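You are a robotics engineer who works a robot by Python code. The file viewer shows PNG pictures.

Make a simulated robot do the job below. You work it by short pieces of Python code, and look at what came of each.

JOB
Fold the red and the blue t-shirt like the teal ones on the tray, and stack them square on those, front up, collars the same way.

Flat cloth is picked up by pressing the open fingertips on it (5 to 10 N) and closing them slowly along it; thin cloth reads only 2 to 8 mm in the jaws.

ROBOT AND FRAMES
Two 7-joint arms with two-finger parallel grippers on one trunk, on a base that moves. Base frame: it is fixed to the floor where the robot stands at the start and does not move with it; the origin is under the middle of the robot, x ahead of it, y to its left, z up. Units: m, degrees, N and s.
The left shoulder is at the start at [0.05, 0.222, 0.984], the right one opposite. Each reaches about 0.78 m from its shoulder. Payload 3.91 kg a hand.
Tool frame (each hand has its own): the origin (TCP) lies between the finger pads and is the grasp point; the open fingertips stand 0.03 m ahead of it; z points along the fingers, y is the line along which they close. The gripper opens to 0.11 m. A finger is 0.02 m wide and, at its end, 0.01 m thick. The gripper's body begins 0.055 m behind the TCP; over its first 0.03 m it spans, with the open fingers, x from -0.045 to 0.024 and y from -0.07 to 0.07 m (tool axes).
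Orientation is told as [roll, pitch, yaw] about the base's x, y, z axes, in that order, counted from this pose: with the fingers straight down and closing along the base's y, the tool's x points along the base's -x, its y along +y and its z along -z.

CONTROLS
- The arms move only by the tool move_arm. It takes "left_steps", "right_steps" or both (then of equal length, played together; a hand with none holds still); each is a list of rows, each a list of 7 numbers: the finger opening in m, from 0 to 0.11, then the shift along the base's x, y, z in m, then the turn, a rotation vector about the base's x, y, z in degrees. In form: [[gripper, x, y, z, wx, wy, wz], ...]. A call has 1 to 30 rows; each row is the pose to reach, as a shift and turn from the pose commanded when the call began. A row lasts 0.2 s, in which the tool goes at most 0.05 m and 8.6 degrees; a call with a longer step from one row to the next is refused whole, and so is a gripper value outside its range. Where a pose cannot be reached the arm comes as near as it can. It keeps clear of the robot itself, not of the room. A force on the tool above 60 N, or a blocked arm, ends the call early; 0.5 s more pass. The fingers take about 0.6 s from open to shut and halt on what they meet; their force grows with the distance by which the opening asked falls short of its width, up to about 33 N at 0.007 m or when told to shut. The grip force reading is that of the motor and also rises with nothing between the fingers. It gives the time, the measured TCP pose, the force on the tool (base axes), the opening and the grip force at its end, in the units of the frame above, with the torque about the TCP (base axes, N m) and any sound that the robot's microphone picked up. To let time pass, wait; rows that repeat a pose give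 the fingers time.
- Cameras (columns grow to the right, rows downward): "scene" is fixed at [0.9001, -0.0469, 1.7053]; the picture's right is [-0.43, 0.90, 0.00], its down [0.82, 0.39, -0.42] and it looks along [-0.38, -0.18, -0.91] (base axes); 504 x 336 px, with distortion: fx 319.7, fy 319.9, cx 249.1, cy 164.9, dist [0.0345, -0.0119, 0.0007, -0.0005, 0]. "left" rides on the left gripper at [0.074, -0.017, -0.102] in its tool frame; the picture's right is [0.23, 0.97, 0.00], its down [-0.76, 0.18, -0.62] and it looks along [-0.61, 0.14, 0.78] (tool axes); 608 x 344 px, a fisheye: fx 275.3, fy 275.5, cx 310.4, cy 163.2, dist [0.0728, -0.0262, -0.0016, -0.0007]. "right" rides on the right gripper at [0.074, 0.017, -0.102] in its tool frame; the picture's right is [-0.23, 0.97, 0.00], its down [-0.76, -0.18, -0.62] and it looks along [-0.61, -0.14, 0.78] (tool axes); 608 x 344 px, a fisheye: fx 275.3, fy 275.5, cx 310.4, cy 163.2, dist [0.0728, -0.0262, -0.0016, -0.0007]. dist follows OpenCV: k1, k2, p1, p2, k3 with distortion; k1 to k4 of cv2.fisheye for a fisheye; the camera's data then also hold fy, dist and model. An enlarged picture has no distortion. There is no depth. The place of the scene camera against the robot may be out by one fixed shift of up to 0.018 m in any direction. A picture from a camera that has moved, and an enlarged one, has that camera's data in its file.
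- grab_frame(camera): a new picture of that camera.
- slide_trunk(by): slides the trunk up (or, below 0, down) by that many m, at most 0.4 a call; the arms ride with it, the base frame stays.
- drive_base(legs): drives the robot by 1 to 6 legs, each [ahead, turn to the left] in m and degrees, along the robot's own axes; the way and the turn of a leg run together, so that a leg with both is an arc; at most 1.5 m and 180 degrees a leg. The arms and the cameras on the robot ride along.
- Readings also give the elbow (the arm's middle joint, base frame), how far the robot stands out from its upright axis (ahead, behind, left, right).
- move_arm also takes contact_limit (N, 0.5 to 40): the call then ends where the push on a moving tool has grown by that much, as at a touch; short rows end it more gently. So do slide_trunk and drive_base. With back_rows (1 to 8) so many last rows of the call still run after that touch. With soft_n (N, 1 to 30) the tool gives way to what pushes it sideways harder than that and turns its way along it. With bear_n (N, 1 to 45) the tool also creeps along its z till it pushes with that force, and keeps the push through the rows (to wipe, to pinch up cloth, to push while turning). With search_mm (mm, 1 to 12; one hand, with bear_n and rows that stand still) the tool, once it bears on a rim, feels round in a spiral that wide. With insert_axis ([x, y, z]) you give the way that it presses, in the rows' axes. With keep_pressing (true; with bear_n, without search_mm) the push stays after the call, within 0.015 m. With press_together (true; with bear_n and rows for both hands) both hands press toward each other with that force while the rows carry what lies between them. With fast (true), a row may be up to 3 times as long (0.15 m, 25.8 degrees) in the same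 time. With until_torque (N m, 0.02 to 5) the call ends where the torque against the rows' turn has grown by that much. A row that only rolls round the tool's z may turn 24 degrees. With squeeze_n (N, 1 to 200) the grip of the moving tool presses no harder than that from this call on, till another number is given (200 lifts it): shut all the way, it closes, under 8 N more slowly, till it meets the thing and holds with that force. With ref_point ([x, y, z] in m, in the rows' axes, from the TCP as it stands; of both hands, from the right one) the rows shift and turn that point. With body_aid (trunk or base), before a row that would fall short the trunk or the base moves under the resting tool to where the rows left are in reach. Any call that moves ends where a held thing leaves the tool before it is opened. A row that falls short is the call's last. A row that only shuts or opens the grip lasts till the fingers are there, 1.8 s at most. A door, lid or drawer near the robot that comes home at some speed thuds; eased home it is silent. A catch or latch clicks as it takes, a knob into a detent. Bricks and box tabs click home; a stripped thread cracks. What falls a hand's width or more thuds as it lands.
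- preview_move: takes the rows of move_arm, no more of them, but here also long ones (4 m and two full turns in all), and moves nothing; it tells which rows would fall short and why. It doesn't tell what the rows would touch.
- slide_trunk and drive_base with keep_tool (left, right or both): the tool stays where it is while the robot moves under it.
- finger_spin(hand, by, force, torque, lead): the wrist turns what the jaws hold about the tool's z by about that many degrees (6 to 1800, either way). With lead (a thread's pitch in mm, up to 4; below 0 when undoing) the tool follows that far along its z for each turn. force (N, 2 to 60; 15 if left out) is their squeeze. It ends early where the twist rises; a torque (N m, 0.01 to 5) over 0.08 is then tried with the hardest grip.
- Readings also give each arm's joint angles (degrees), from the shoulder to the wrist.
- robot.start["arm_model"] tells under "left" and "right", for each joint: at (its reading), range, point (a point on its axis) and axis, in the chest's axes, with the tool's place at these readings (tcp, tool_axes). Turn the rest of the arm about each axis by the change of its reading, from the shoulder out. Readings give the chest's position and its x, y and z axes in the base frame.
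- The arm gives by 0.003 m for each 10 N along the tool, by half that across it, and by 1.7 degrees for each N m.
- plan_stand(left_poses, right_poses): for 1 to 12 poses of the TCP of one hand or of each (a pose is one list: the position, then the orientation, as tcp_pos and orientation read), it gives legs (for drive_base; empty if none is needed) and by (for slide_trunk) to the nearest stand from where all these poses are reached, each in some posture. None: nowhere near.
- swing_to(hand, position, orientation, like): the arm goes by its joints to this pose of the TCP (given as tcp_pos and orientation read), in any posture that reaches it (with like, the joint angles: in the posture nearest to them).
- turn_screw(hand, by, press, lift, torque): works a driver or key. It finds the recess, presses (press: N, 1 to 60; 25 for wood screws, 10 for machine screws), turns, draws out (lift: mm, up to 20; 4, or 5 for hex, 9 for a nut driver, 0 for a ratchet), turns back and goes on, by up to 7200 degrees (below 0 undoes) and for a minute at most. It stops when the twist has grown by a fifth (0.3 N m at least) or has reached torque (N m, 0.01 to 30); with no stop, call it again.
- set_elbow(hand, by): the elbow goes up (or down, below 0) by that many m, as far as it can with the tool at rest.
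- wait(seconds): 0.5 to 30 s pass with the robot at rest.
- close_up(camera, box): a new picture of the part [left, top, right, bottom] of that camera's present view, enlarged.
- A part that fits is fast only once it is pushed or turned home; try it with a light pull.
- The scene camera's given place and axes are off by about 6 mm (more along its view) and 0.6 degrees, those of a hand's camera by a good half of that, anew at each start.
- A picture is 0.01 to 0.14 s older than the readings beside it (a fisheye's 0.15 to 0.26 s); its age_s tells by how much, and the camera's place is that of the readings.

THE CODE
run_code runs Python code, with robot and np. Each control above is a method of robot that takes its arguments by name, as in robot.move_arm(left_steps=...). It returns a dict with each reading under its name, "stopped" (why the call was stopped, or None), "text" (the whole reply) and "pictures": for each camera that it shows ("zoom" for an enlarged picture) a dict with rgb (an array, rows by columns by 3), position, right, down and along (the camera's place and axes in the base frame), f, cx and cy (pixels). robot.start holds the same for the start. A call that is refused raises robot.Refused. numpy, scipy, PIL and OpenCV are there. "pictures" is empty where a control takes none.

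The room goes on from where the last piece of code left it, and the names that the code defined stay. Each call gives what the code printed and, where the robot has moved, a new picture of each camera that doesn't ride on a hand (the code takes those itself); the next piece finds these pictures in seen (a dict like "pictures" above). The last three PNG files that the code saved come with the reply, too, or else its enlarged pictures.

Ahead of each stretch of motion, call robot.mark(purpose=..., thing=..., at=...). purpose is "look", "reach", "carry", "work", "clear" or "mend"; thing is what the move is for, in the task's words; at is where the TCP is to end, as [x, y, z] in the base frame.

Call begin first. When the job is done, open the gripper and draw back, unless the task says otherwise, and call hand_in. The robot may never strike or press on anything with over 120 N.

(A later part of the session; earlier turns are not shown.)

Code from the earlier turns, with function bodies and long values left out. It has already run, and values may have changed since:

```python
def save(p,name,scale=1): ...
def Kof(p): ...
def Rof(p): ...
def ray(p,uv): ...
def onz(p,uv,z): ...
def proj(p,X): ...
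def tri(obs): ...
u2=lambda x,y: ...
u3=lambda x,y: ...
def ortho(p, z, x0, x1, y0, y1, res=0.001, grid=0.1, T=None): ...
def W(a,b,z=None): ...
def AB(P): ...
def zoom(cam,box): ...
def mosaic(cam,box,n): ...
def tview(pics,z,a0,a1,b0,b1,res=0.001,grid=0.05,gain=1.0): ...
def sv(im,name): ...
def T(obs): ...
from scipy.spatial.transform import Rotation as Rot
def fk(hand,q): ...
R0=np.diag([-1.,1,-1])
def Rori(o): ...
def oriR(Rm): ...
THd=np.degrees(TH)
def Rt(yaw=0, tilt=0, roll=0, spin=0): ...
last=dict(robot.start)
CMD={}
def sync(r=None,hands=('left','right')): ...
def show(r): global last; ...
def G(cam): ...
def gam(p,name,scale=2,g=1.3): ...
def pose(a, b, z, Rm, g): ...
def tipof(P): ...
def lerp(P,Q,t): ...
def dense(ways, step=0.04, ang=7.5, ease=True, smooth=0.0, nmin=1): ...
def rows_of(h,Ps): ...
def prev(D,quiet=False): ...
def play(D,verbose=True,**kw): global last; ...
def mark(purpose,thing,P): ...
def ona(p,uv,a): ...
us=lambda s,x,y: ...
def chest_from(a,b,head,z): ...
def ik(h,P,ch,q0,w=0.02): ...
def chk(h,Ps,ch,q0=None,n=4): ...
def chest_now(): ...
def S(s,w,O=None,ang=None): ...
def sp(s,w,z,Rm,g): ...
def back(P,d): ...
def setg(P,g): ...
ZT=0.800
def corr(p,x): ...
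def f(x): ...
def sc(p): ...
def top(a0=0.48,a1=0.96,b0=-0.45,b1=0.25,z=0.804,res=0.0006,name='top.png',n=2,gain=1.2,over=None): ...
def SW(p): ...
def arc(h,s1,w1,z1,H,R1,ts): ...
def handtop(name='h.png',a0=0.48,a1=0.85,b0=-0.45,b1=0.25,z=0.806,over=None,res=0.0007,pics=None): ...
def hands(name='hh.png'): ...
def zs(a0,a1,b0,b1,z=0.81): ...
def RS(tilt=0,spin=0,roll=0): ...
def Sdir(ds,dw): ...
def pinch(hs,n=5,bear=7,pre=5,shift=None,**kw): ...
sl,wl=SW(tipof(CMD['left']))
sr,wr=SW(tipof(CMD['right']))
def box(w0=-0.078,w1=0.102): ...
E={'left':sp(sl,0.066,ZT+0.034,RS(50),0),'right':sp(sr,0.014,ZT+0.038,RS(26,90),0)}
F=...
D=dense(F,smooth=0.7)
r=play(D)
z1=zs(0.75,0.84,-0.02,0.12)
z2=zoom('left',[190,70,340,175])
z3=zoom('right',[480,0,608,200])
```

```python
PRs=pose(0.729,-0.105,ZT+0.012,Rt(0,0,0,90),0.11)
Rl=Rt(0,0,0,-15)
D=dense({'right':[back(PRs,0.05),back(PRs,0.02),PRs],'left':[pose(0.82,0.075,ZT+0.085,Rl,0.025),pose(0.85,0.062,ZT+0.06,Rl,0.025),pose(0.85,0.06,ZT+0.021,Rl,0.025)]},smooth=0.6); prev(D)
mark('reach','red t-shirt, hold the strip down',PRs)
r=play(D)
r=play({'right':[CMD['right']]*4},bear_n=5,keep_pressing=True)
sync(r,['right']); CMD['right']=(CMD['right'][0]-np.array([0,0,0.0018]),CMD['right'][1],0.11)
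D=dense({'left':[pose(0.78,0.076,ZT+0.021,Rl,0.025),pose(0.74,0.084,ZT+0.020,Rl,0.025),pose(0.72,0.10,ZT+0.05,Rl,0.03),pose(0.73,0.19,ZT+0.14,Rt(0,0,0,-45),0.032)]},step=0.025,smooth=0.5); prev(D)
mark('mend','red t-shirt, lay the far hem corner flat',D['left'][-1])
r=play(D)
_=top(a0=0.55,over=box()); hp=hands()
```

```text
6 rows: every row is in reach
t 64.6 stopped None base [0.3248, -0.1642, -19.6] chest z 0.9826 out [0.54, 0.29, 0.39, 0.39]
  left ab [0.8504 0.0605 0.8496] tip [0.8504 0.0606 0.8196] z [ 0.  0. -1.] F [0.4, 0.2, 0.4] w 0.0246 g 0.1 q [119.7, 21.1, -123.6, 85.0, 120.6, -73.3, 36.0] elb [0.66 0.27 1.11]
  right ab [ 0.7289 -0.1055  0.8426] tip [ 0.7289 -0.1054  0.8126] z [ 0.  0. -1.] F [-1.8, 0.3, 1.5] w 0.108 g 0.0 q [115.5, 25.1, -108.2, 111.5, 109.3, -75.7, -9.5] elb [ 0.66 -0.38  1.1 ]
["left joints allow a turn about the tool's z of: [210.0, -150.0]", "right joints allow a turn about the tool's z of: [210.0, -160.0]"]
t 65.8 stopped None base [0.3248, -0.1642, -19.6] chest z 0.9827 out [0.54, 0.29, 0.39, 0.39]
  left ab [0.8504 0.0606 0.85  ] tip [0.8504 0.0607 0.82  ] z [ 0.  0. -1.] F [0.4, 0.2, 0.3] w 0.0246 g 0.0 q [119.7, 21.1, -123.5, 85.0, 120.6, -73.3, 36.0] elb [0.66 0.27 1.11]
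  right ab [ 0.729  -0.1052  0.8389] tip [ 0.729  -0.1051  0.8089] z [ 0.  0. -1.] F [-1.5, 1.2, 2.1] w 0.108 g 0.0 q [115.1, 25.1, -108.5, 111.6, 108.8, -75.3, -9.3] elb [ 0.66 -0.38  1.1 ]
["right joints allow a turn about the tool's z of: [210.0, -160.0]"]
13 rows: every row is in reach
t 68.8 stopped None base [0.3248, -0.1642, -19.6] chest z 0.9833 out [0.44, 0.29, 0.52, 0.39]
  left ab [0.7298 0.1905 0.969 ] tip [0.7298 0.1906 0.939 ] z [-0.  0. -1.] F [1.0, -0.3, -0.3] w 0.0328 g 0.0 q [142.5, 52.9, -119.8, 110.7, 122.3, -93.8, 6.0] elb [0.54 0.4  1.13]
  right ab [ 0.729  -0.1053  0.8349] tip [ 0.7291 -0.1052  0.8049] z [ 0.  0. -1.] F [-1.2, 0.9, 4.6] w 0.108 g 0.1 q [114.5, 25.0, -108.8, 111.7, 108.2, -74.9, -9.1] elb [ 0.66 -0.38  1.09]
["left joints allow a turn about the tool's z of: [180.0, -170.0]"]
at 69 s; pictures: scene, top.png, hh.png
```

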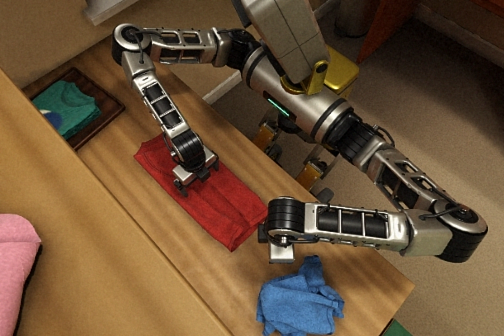

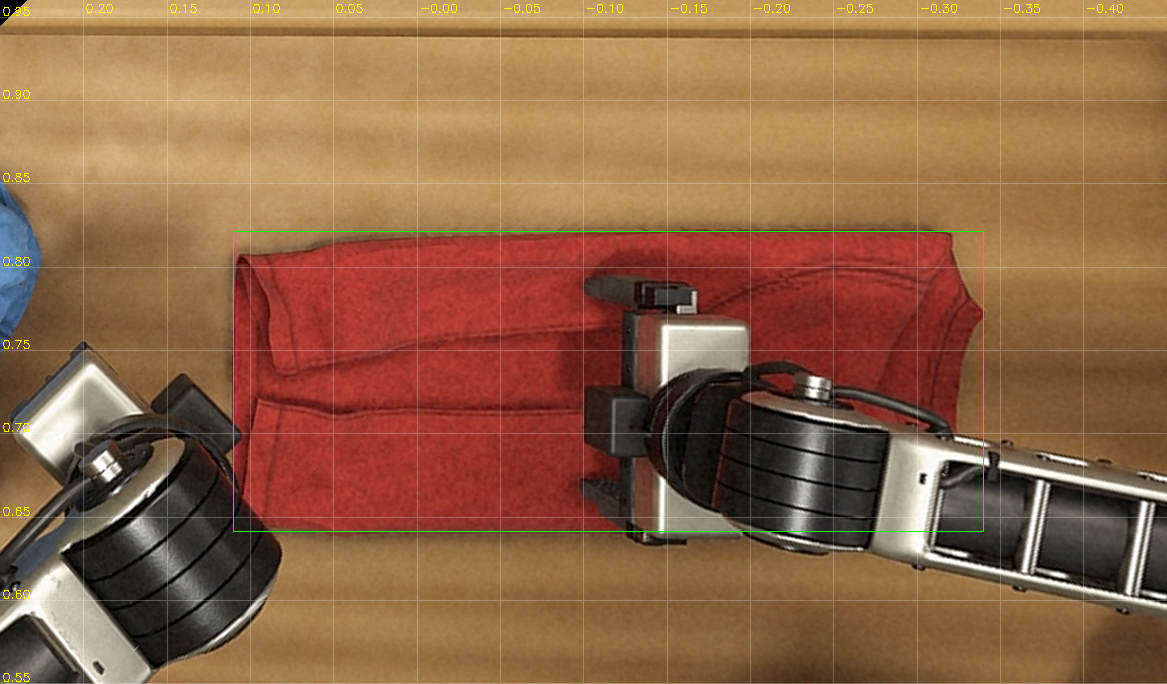

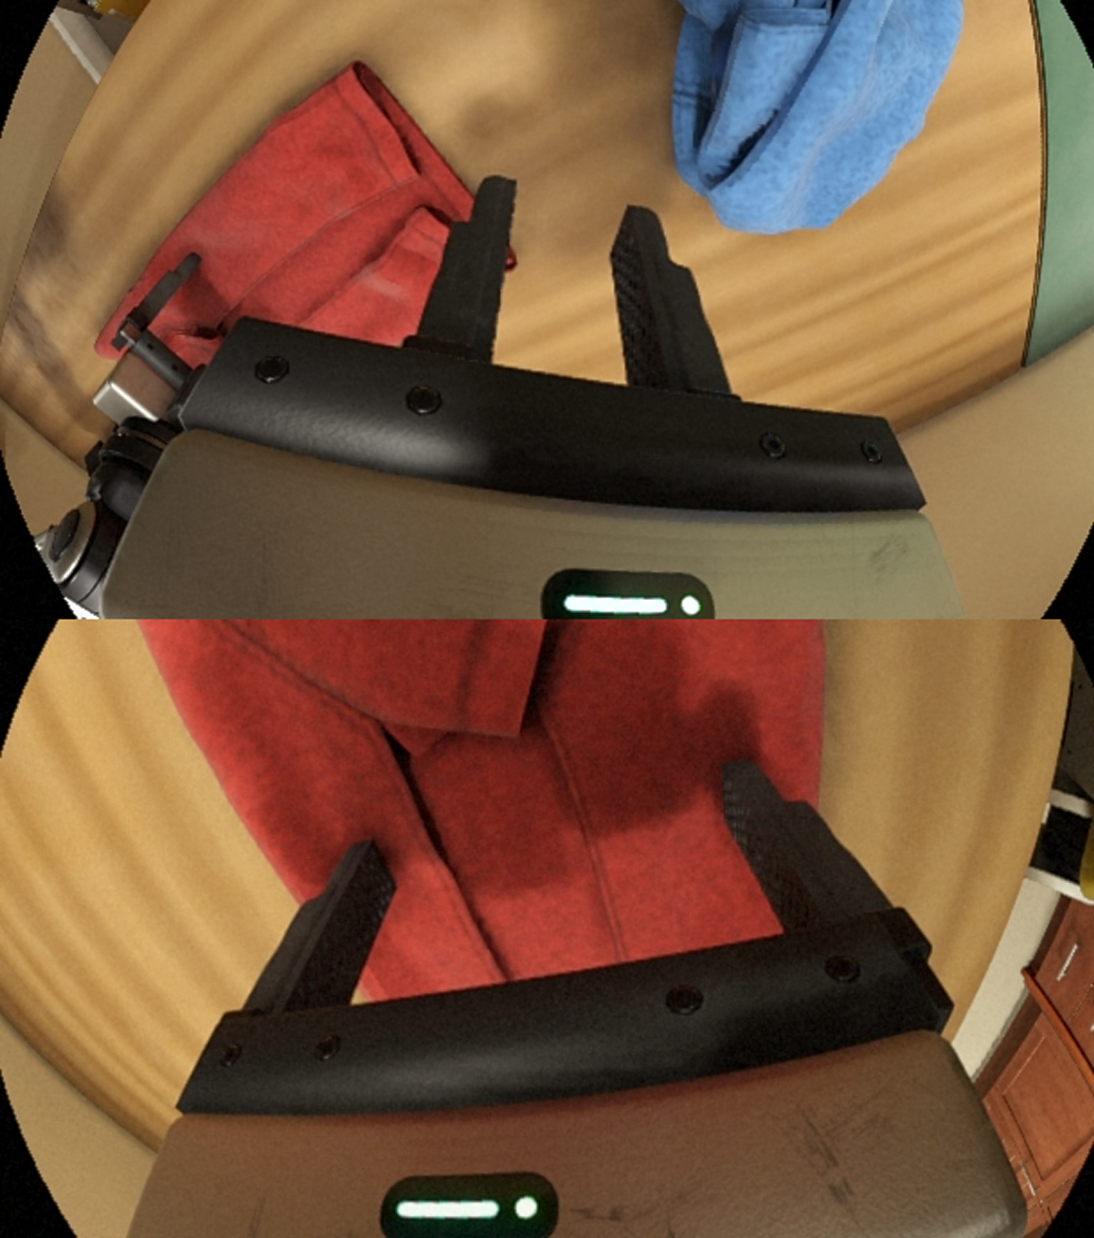

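```python
sync(last,['right']); CMD['right']=(CMD['right'][0]-np.array([0,0,0.0014]),CMD['right'][1],0.11)
z0=tipof(CMD['right'])[2]
D=dense({'right':[pose(0.738,-0.085,z0,Rt(0,0,0,120),0.11)]},ang=6); prev(D)
mark('work','red t-shirt, turn the strip hem toward me',pose(0.75,-0.046,z0,Rt(0,0,0,180),0.11))
r=play(D,bear_n=4,keep_pressing=True)
_=top(a0=0.48)
```

```text
7 rows: every row is in reach
t 70.5 stopped None base [0.3248, -0.1642, -19.6] chest z 0.9833 out [0.44, 0.29, 0.52, 0.37]
  left ab [0.7296 0.1902 0.9689] tip [0.7296 0.1903 0.9389] z [-0.    0.01 -1.  ] F [1.1, -0.3, -0.3] w 0.0328 g 0.1 q [142.5, 52.8, -119.8, 110.8, 122.3, -93.7, 6.2] elb [0.54 0.4  1.13]
  right ab [ 0.7375 -0.0854  0.835 ] tip [ 0.7374 -0.0854  0.805 ] z [-0.  0. -1.] F [-2.7, -1.2, 3.8] w 0.108 g 0.1 q [110.3, 21.8, -104.4, 107.2, 106.4, -78.5, -38.7] elb [ 0.68 -0.36  1.08]
["right joints allow a turn about the tool's z of: [240.0, -130.0]"]
at 71 s; pictures: scene, top.png
```

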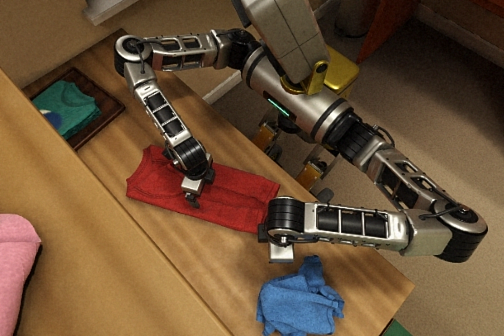

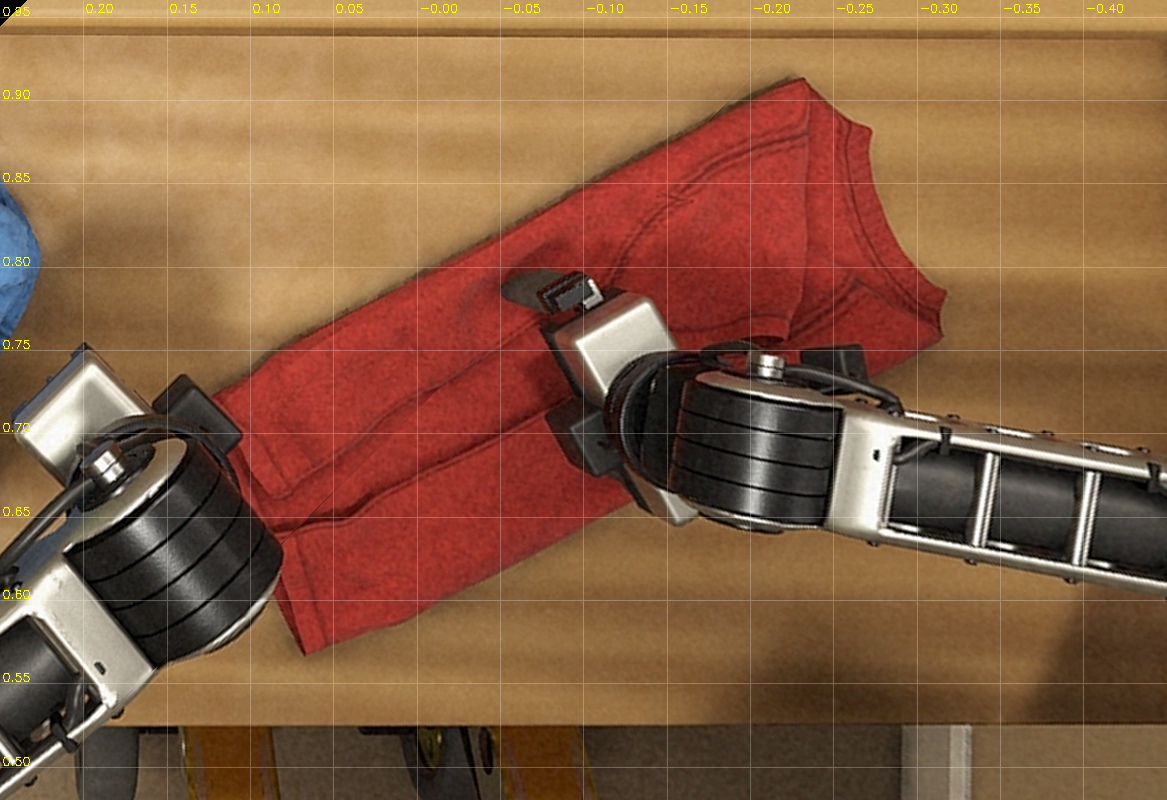

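```python
sync(last,['right']); CMD['right']=(CMD['right'][0]-np.array([0,0,0.0012]),CMD['right'][1],0.11)
z0=tipof(CMD['right'])[2]
D=dense({'right':[pose(0.748,-0.046,z0,Rt(0,0,0,183.5),0.11)]},ang=6); prev(D)
r=play(D,bear_n=4,keep_pressing=True)
_=top(a0=0.48); hp=hands(); handtop(a0=0.48,a1=1.05,b0=-0.3,b1=0.25,pics=hp,z=0.808,res=0.001)
```

```text
12 rows: every row is in reach
t 73.5 stopped None base [0.3248, -0.1642, -19.6] chest z 0.9832 out [0.49, 0.29, 0.52, 0.33]
  left ab [0.7296 0.1902 0.9689] tip [0.7296 0.1903 0.9389] z [-0.  0. -1.] F [1.1, -0.3, -0.3] w 0.0328 g 0.1 q [142.5, 52.8, -119.8, 110.8, 122.3, -93.7, 6.2] elb [0.54 0.4  1.13]
  right ab [ 0.7481 -0.0456  0.8347] tip [ 0.7482 -0.0456  0.8047] z [ 0. -0. -1.] F [-2.6, -1.1, 2.9] w 0.108 g 0.0 q [103.3, 15.0, -97.0, 99.6, 101.9, -84.6, -100.3] elb [ 0.69 -0.33  1.05]
["right joints allow a turn about the tool's z of: [310.0, -70.0]"]
at 75 s; pictures: scene, top.png, hh.png, h.png
```

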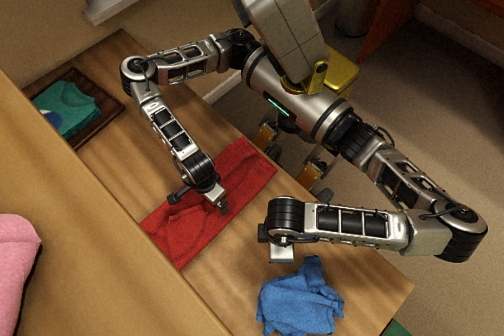

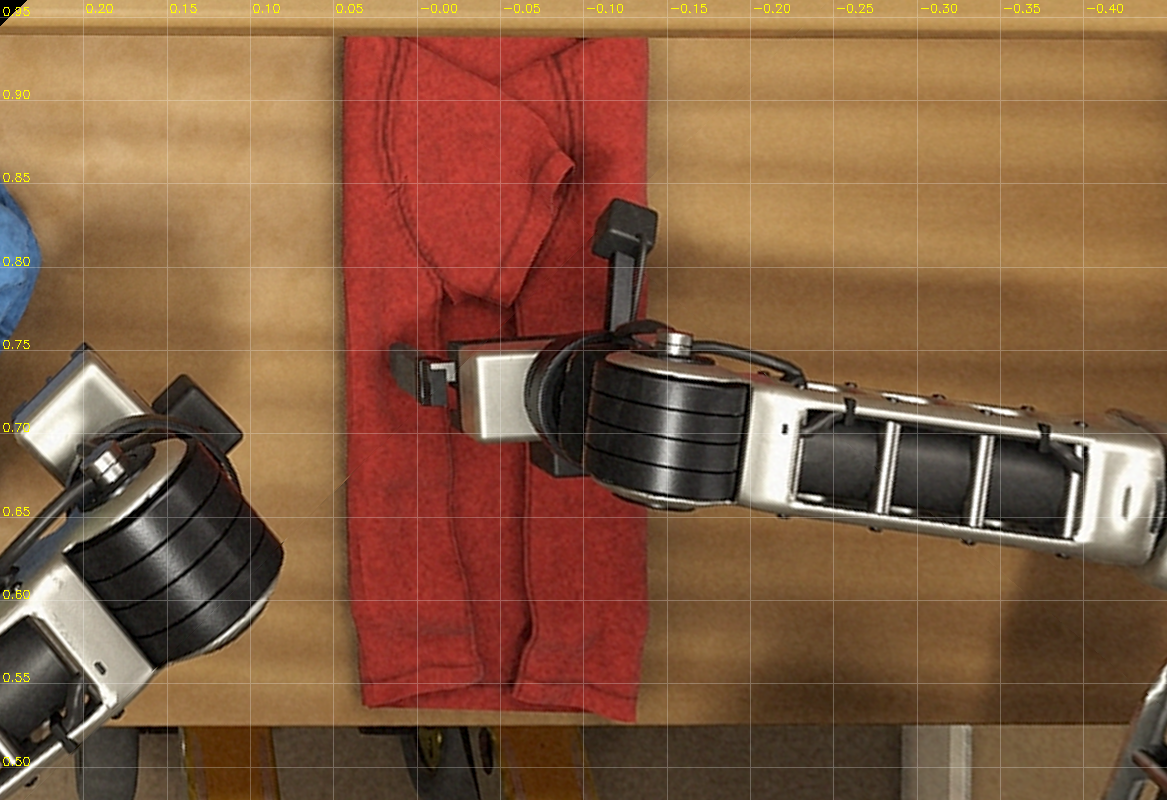

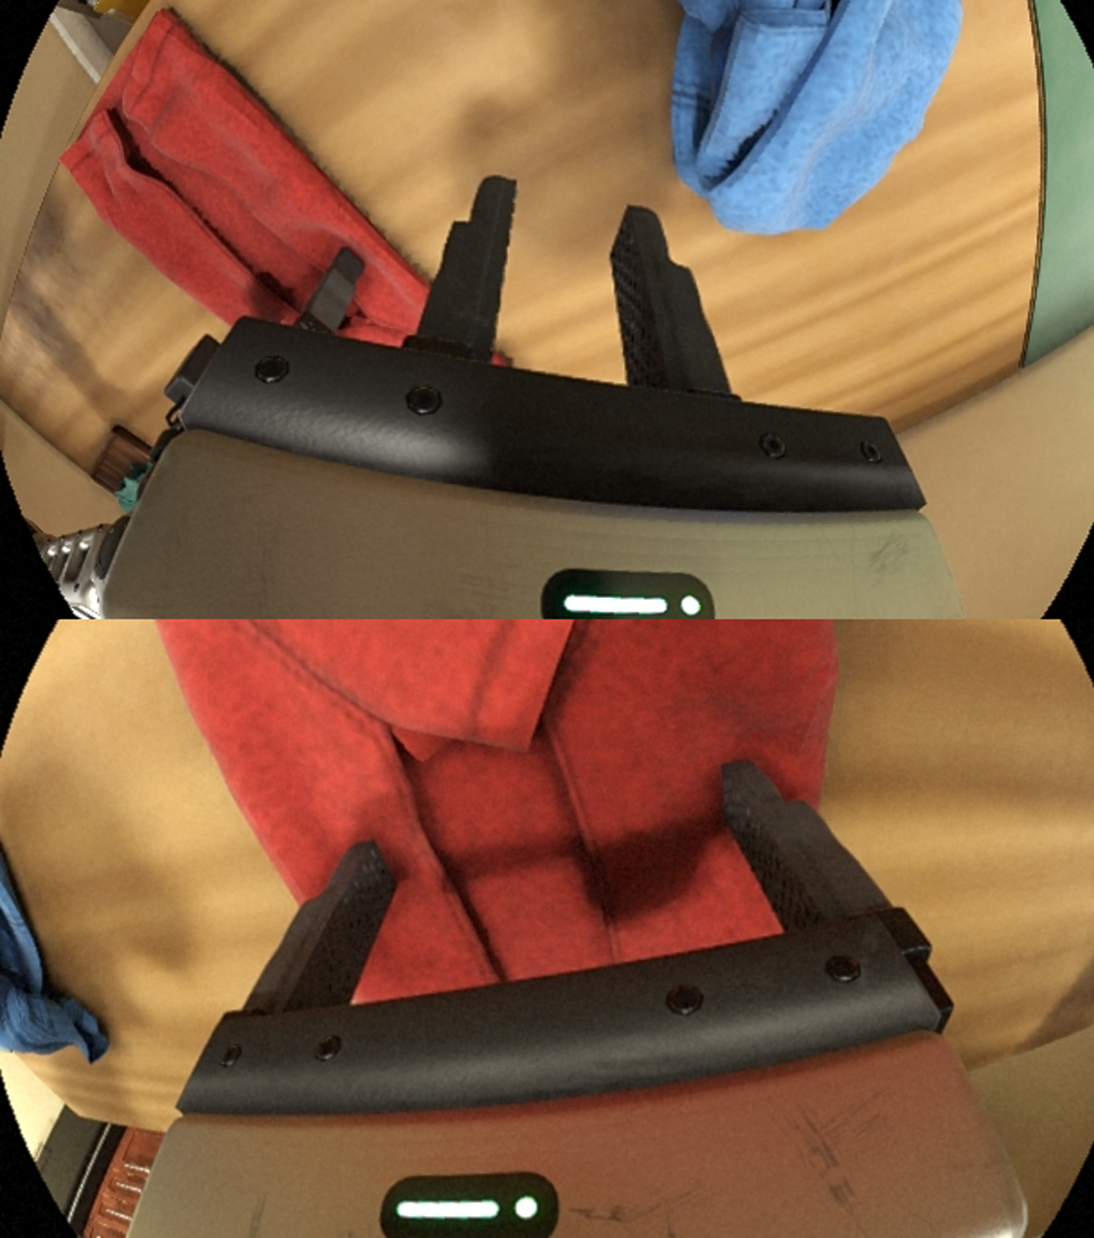

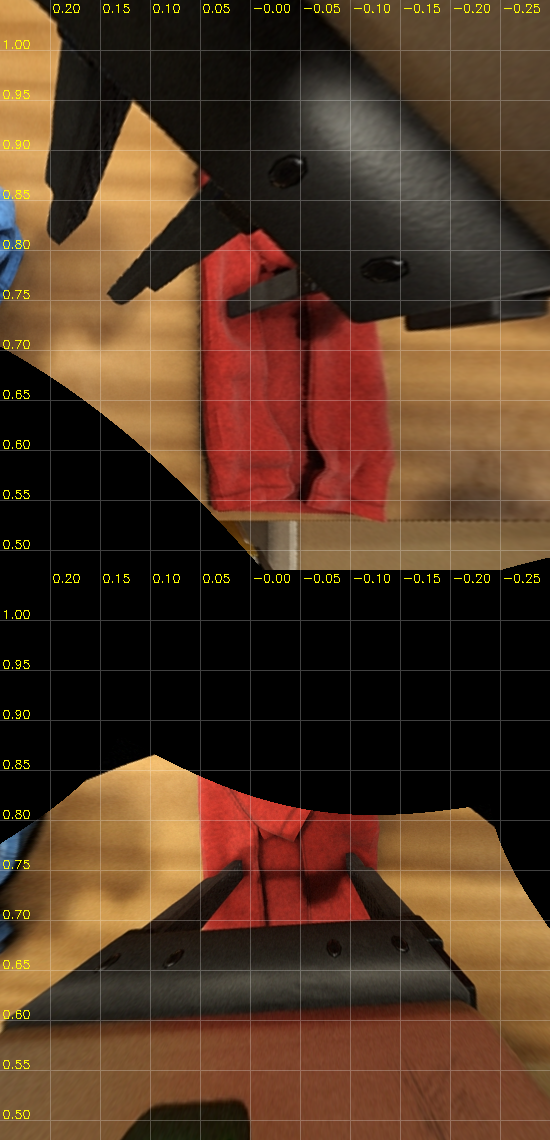

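```python
def Rq(yaw=0,tilt=0,lean=0,spin=0):
    return (Rot.from_euler('z',THd+yaw,degrees=True)*Rot.from_euler('y',-tilt,degrees=True)*Rot.from_euler('x',lean,degrees=True)*Rot.from_euler('z',spin,degrees=True)).as_matrix()@R0
def RL(tilt=0,yaw=0,lean=12): return Rq(yaw,tilt,-lean,-90)
def RR(tilt=0,yaw=0,lean=12): return Rq(yaw,tilt,lean,90)
sync(last,['right']); CMD['right']=(CMD['right'][0]-np.array([0,0,0.001]),CMD['right'][1],0.11)
WR=[pose(0.748,-0.046,ZT+0.045,Rt(0,0,0,183),0.11),pose(0.84,-0.10,ZT+0.07,Rq(0,0,6,135),0.06),pose(0.935,-0.112,ZT+0.045,RR(),0.036)]
WL=[CMD['left'],pose(0.83,0.14,ZT+0.10,Rq(0,0,-6,-70),0.036),pose(0.935,0.025,ZT+0.045,RL(),0.036)]
D=dense({'left':WL,'right':WR},smooth=0.7); p=prev(D)
if 'every row' in p['text']:
    mark('reach','red t-shirt, both shoulders',WR[-1])
    r=play(D); sync(r)
    hp=hands(); handtop(a0=0.80,a1=1.05,b0=-0.2,b1=0.12,pics=hp,z=0.807,res=0.0005)
```

```text
15 rows: every row is in reach
t 82.1 stopped None base [0.3248, -0.1642, -19.6] chest z 0.9835 out [0.63, 0.29, 0.35, 0.34]
  left ab [0.9348 0.0317 0.8731] tip [0.935  0.0255 0.8437] z [ 0.01 -0.21 -0.98] F [0.5, -0.2, -1.4] w 0.0359 g 0.1 q [106.9, 14.3, -109.3, 54.3, 121.4, -80.5, -53.8] elb [0.69 0.23 1.06]
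  right ab [ 0.9353 -0.1184  0.8733] tip [ 0.9353 -0.1121  0.844 ] z [-0.    0.21 -0.98] F [-2.1, 0.3, -0.4] w 0.0347 g 0.1 q [102.2, 13.3, -99.2, 52.1, 112.8, -85.0, -52.4] elb [ 0.7  -0.32  1.04]
["left joints allow a turn about the tool's z of: [120.0, -240.0]", "right joints allow a turn about the tool's z of: [230.0, -120.0]"]
at 82 s; pictures: scene, hh.png, h.png
```

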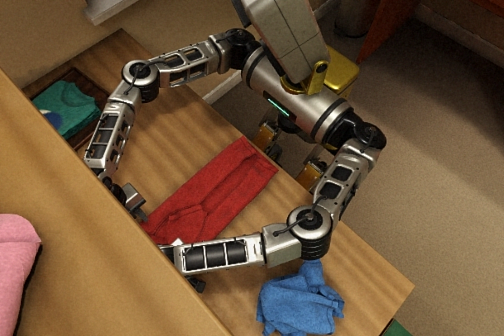

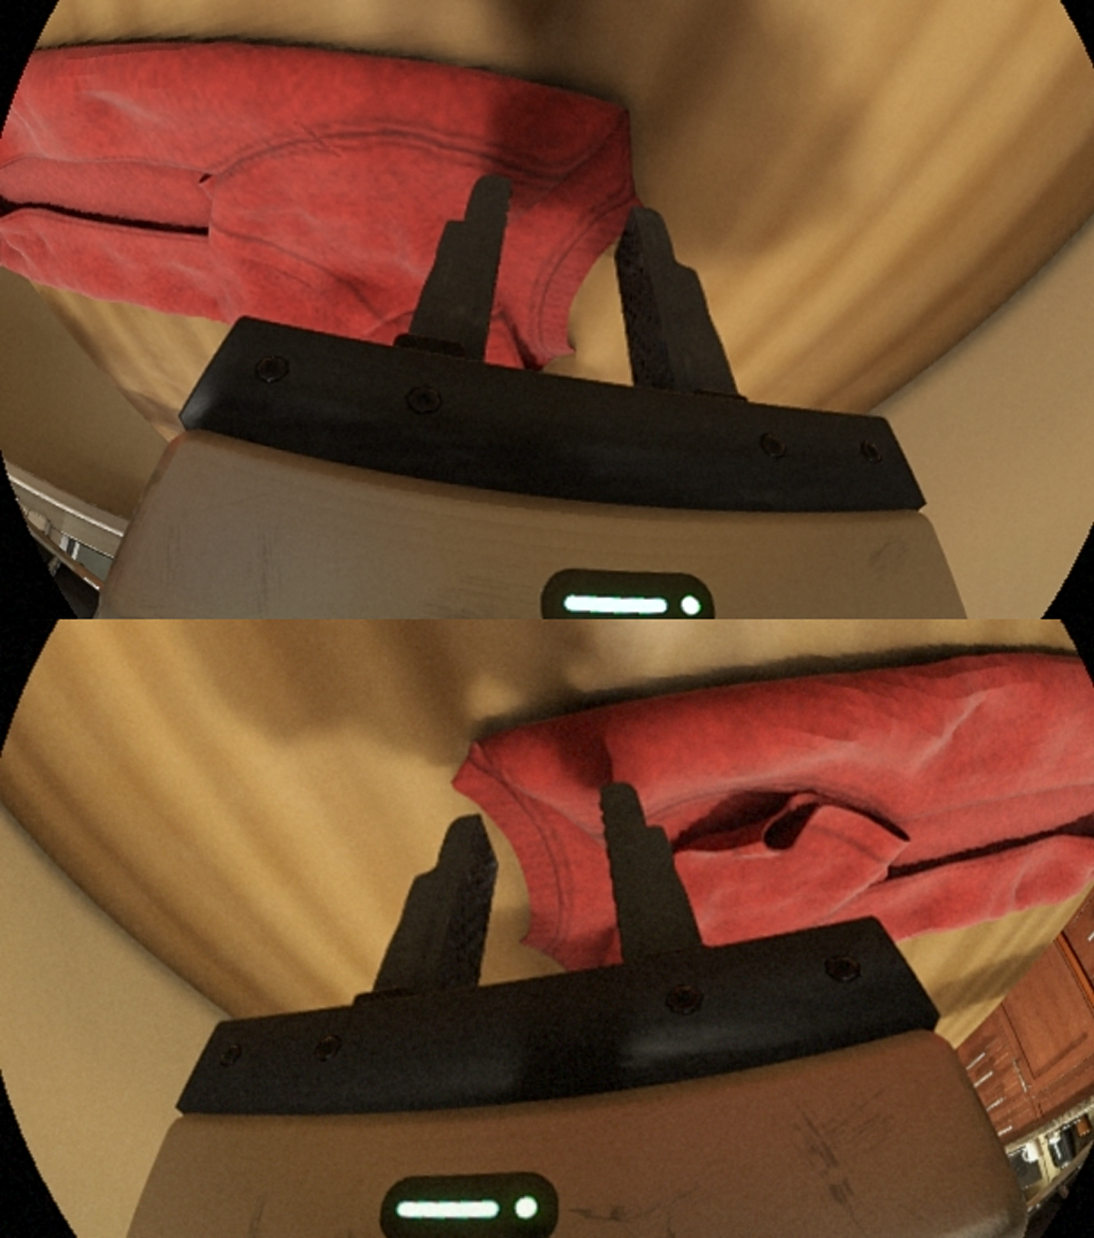

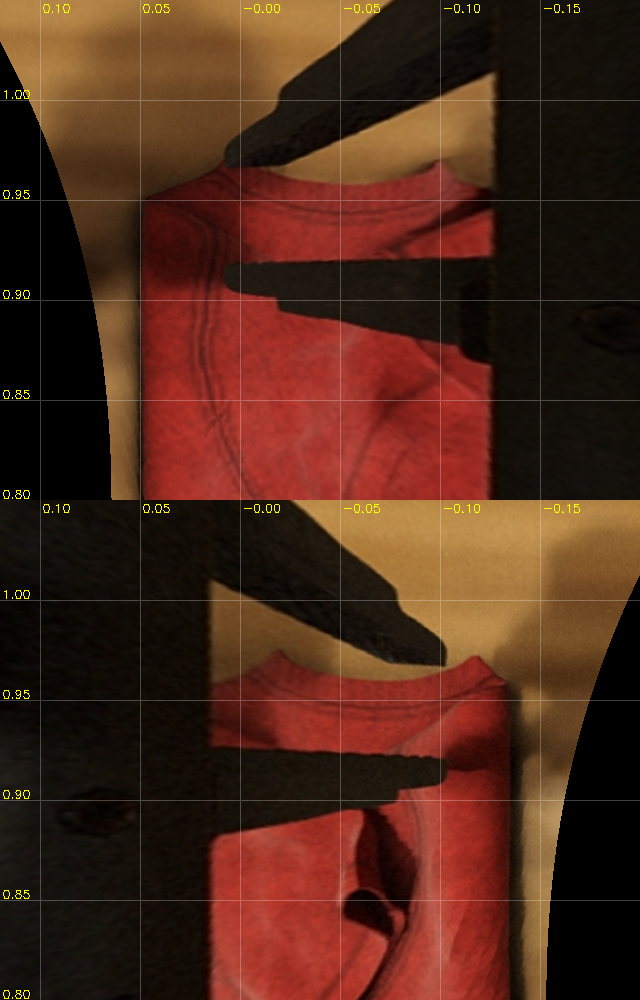

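```python
GL=pose(0.928,0.021,ZT+0.006,RL(),0.036); GR=pose(0.931,-0.107,ZT+0.006,RR(),0.036)
D=dense({'left':[back(GL,0.004)],'right':[back(GR,0.004)]},step=0.02); prev(D)
mark('reach','red t-shirt, both shoulders',GR)
r=play(D,verbose=False)
sh=W(-0.015,0,0)
r=pinch(['left','right'],pre=5,bear=8,shift={'left':sh,'right':sh})
hp=hands(); _=top(a0=0.48)
```

```text
3 rows: every row is in reach
["left joints allow a turn about the tool's z of: [120.0, -240.0]", "right joints allow a turn about the tool's z of: [230.0, -120.0]"]
t 85.7 stopped None base [0.3248, -0.1642, -19.6] chest z 0.9835 out [0.61, 0.29, 0.37, 0.36]
  left ab [0.9136 0.0258 0.8346] tip [0.9138 0.0194 0.8053] z [ 0.01 -0.21 -0.98] F [3.7, -2.2, 8.3] w 0.0023 g 32.8 q [104.3, 18.2, -109.2, 64.7, 117.8, -74.4, -48.6] elb [0.69 0.25 1.05]
  right ab [ 0.9169 -0.1119  0.8349] tip [ 0.9172 -0.1057  0.8056] z [ 0.01  0.21 -0.98] F [2.7, -3.3, 6.3] w 0.0023 g 32.7 q [99.0, 17.0, -99.4, 62.3, 109.1, -79.3, -46.9] elb [ 0.7  -0.34  1.03]
["left joints allow a turn about the tool's z of: [120.0, -230.0]", "right joints allow a turn about the tool's z of: [230.0, -120.0]"]
at 86 s; pictures: scene, hh.png, top.png
```

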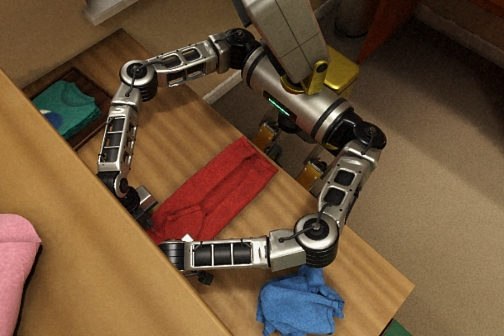

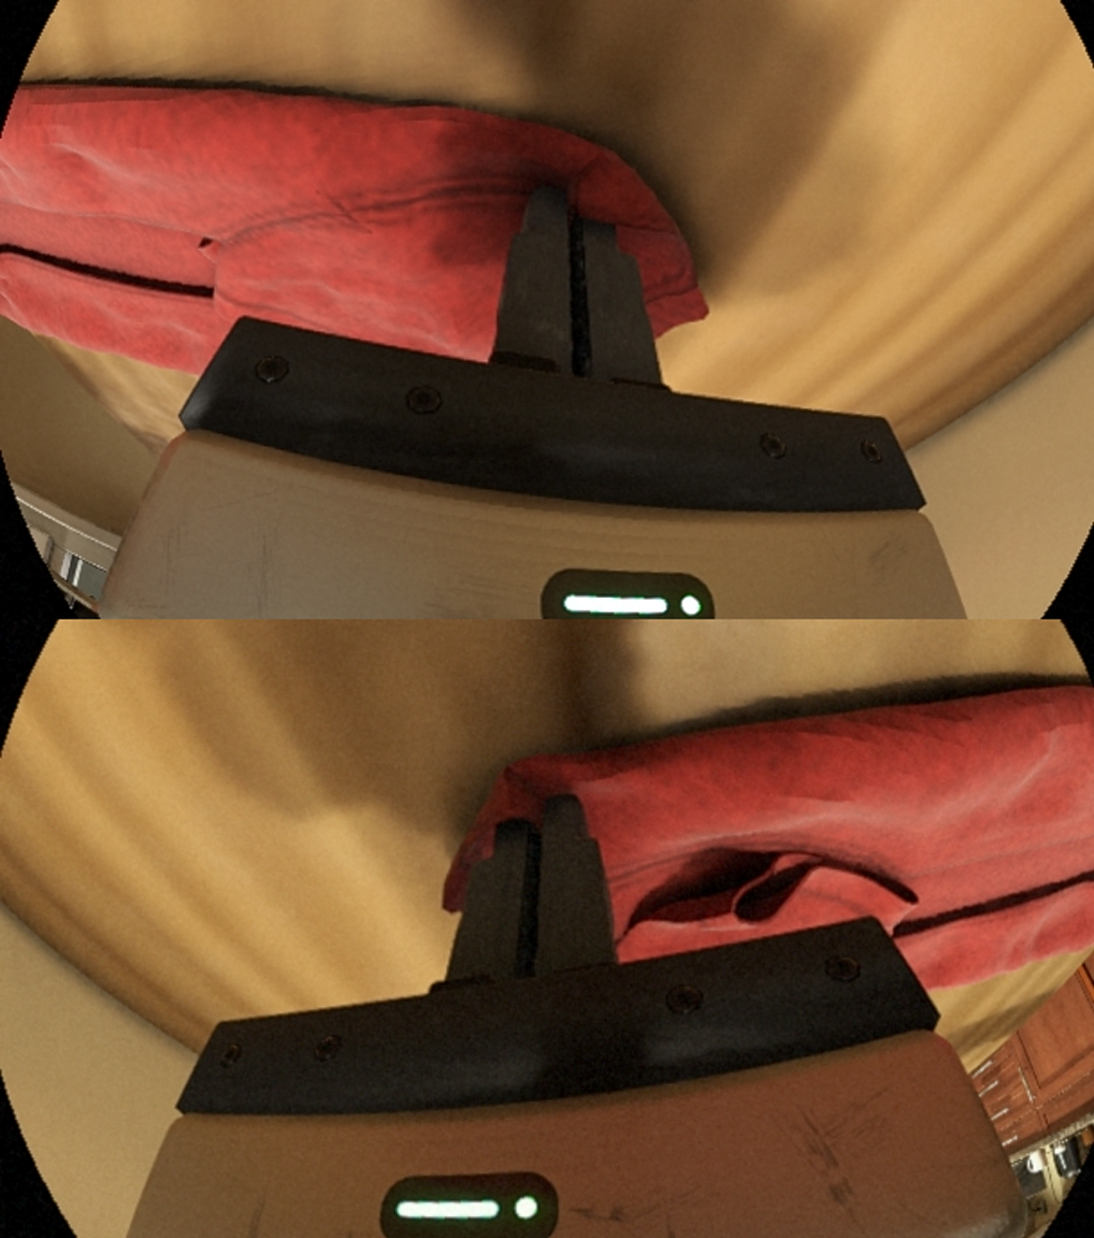

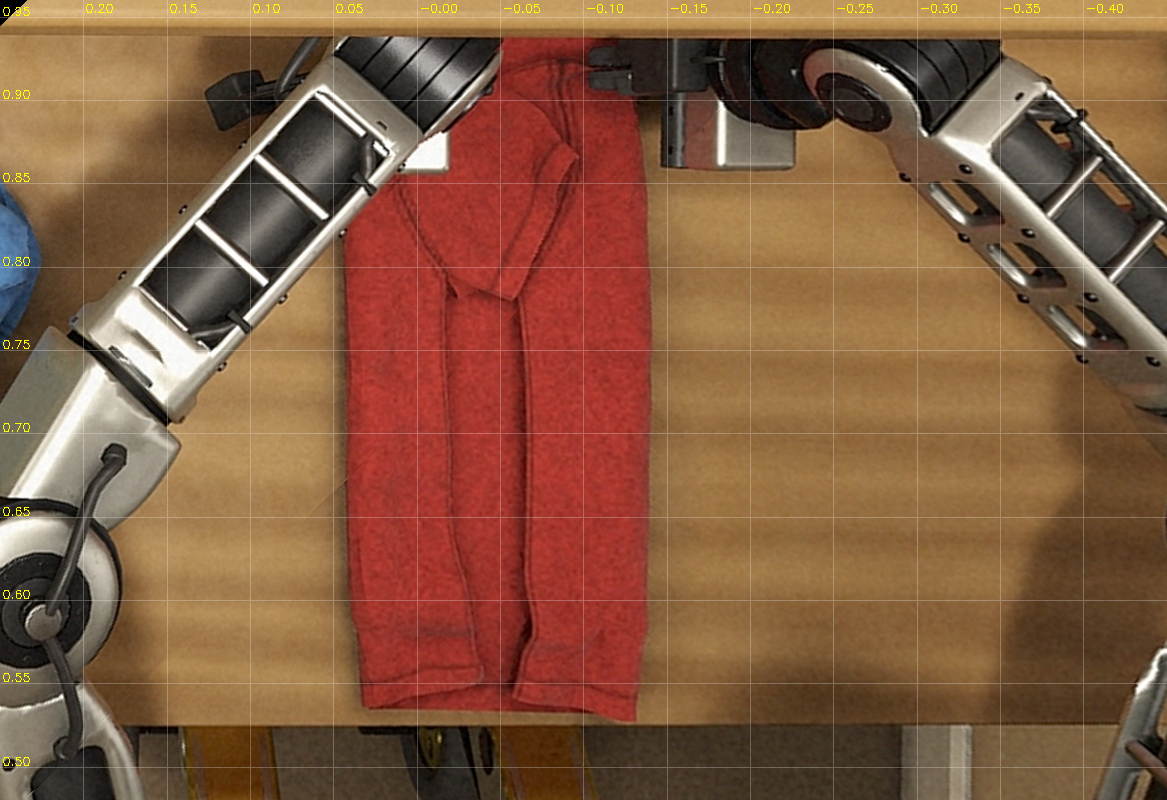

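```python
a=zoom('left',[250,50,420,200]); b=zoom('right',[220,50,390,200])
gam({'rgb':np.hstack([a['rgb'],b['rgb']])},'z.png',1.2,1.9)
handtop(a0=0.85,a1=1.0,b0=-0.2,b1=0.12,pics=hp,z=0.805,res=0.0004)
```

```text
at 86 s; pictures: z.png, h.png
```

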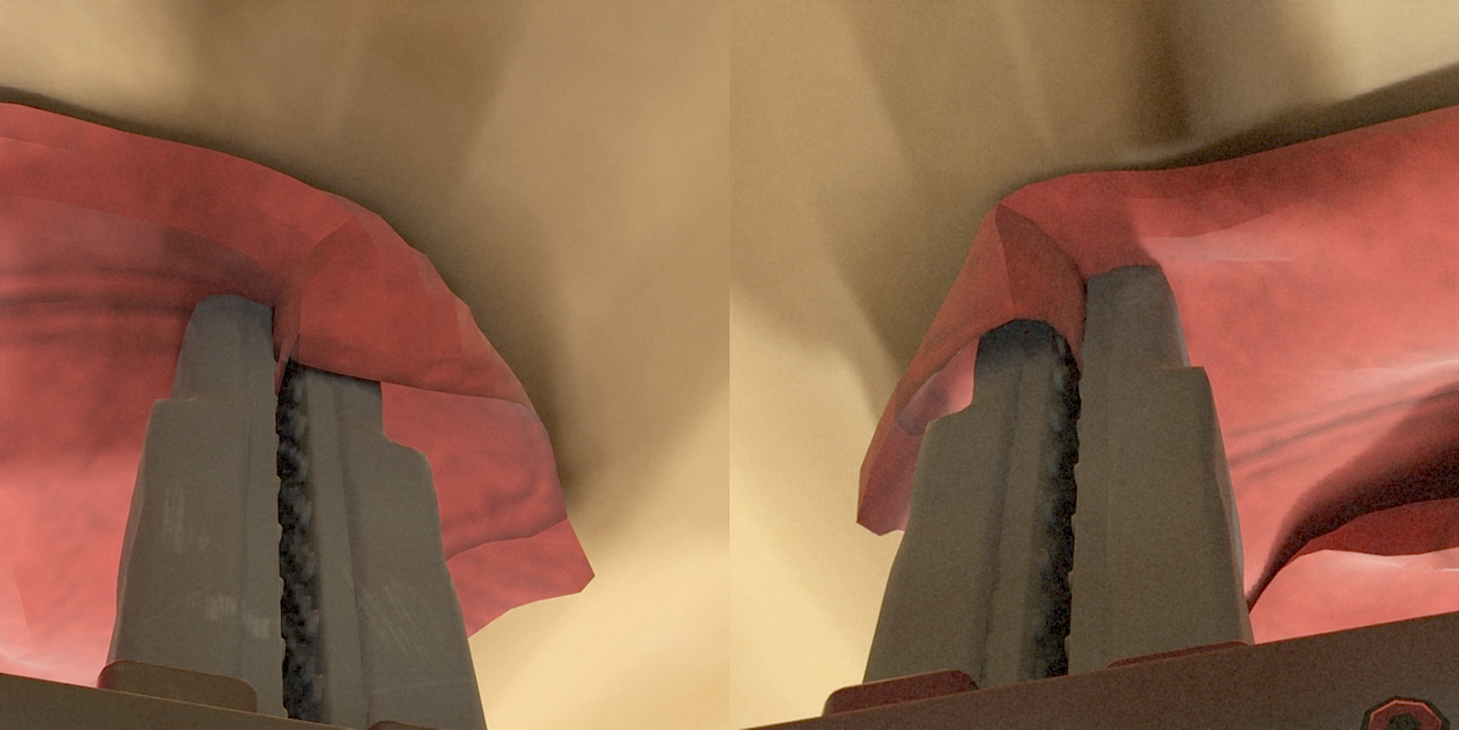

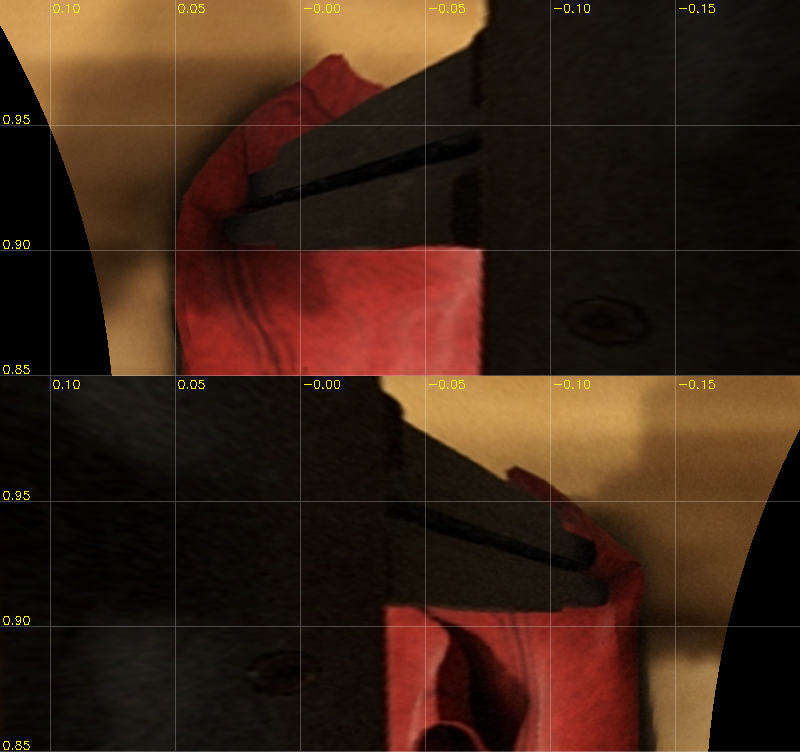

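```python
bl=tipof(CMD['left'])[1]; br=tipof(CMD['right'])[1]
path=[(0.885,0.06,8),(0.825,0.12,20),(0.76,0.15,32)]
D=dense({'left':[pose(a,bl,ZT+z,RL(t),0) for a,z,t in path],'right':[pose(a+0.002,br,ZT+z,RR(t),0) for a,z,t in path]},step=0.035,smooth=0.7); p=prev(D)
if 'every row' in p['text']:
    mark('work','red t-shirt, fold collar half onto hem half',D['right'][-1])
    r=play(D)
    hp=hands(); gam(zs(0.55,0.95,-0.25,0.12,0.87),'z.png',2.2,1.3)
```

```text
8 rows: every row is in reach
t 87.7 stopped None base [0.3248, -0.1642, -19.6] chest z 0.9832 out [0.41, 0.29, 0.46, 0.45]
  left ab [0.7443 0.026  0.9722] tip [0.7595 0.0199 0.9471] z [ 0.51 -0.2  -0.84] F [0.9, -0.6, -0.1] w 0.0023 g 33.1 q [138.1, 38.2, -107.2, 126.2, 97.9, -65.3, -5.1] elb [0.58 0.34 1.16]
  right ab [ 0.7453 -0.1118  0.9731] tip [ 0.7606 -0.1056  0.9481] z [ 0.51  0.21 -0.83] F [0.8, -0.3, -1.1] w 0.0023 g 33.0 q [125.3, 38.0, -93.7, 125.0, 92.5, -75.1, -3.5] elb [ 0.61 -0.44  1.12]
["left joints allow a turn about the tool's z of: [160.0, -190.0]", "right joints allow a turn about the tool's z of: [170.0, -160.0]"]
at 89 s; pictures: scene, hh.png, z.png
```

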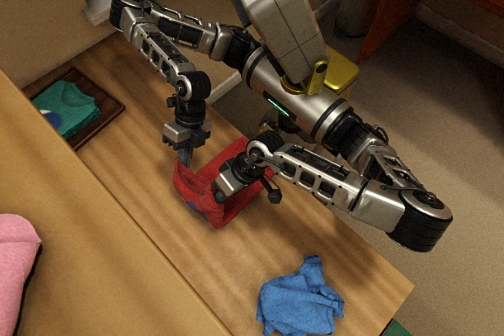

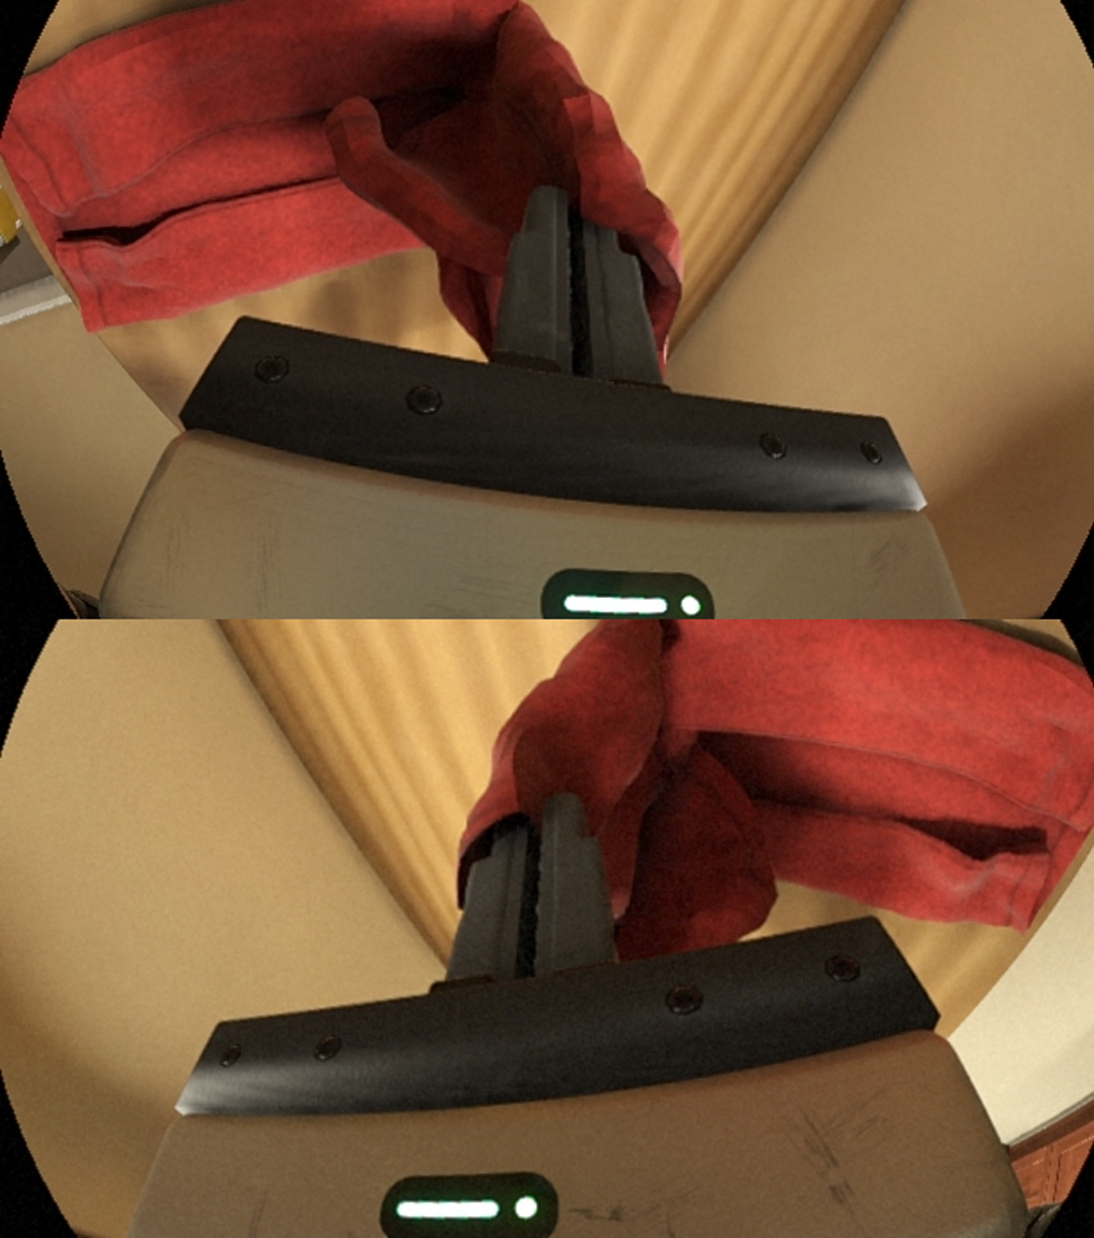

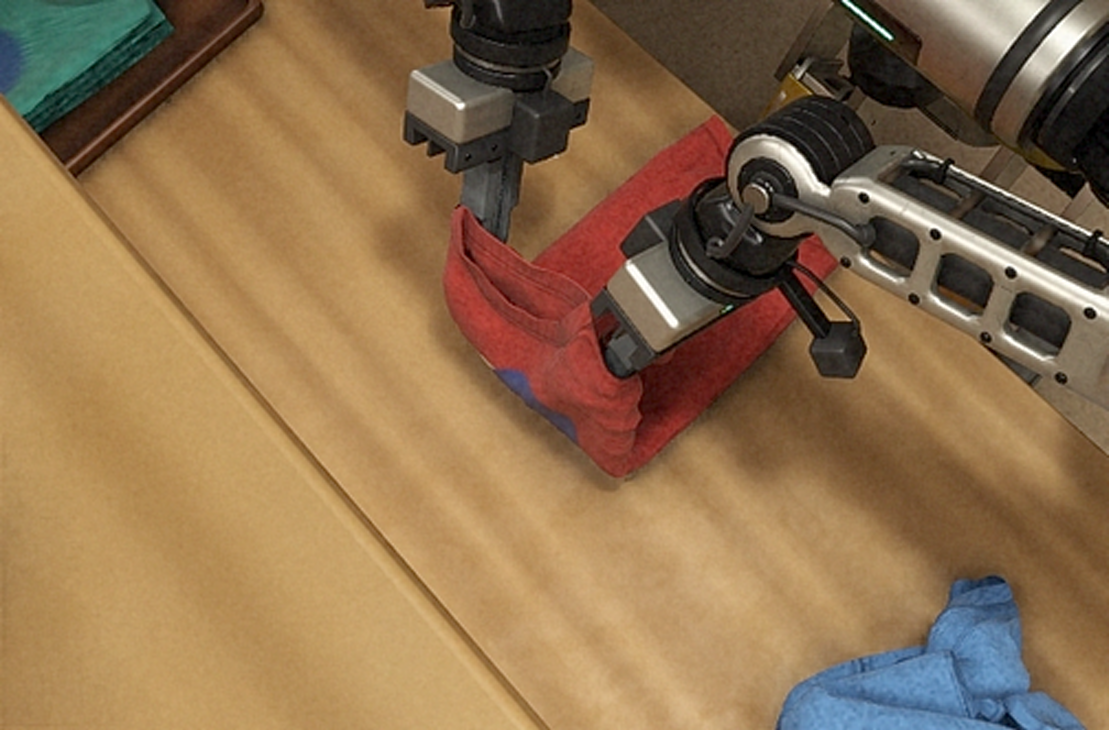

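```python
print('sleeve tip',T([(hp[0],us(1.8,350,100)),(hp[1],us(1.8,765,915-619))]))
robot.mark(purpose='work',thing='red t-shirt, fold collar half onto hem half',at=[float(v) for v in CMD['right'][0]])
r=robot.drive_base(legs=[[-0.27,0]],keep_tool='both'); show(r); sync(r)
for h in CMD: CMD[h]=setg(CMD[h],0)
bl=0.019;br=-0.107
path=[(0.70,0.125,42),(0.645,0.085,52),(0.605,0.05,60)]
D=dense({'left':[pose(a,bl,ZT+z,RL(t),0) for a,z,t in path],'right':[pose(a+0.002,br,ZT+z,RR(t),0) for a,z,t in path]},step=0.03,smooth=0.7); p=prev(D)
hp=hands()
```

```text
sleeve tip (array([0.71 , 0.016, 0.86 ]), [0.0028, 0.0028])
t 94.7 stopped None base [0.0701, -0.0726, -19.7] chest z 0.9827 out [0.68, 0.29, 0.35, 0.34]
  left ab [0.7463 0.0267 0.9719] tip [0.7617 0.0206 0.9469] z [ 0.51 -0.2  -0.83] F [-0.3, -1.4, -0.8] w 0.0023 g 33.0 q [113.7, 13.9, -106.3, 54.4, 104.2, -63.2, -53.0] elb [0.41 0.23 1.1 ]
  right ab [ 0.7481 -0.1105  0.9725] tip [ 0.7635 -0.1042  0.9475] z [ 0.51  0.21 -0.83] F [-1.8, 0.1, -0.9] w 0.0023 g 33.2 q [108.8, 13.1, -95.8, 52.6, 95.0, -67.8, -52.7] elb [ 0.42 -0.32  1.08]
8 rows: every row is in reach
at 95 s; pictures: scene, hh.png
```

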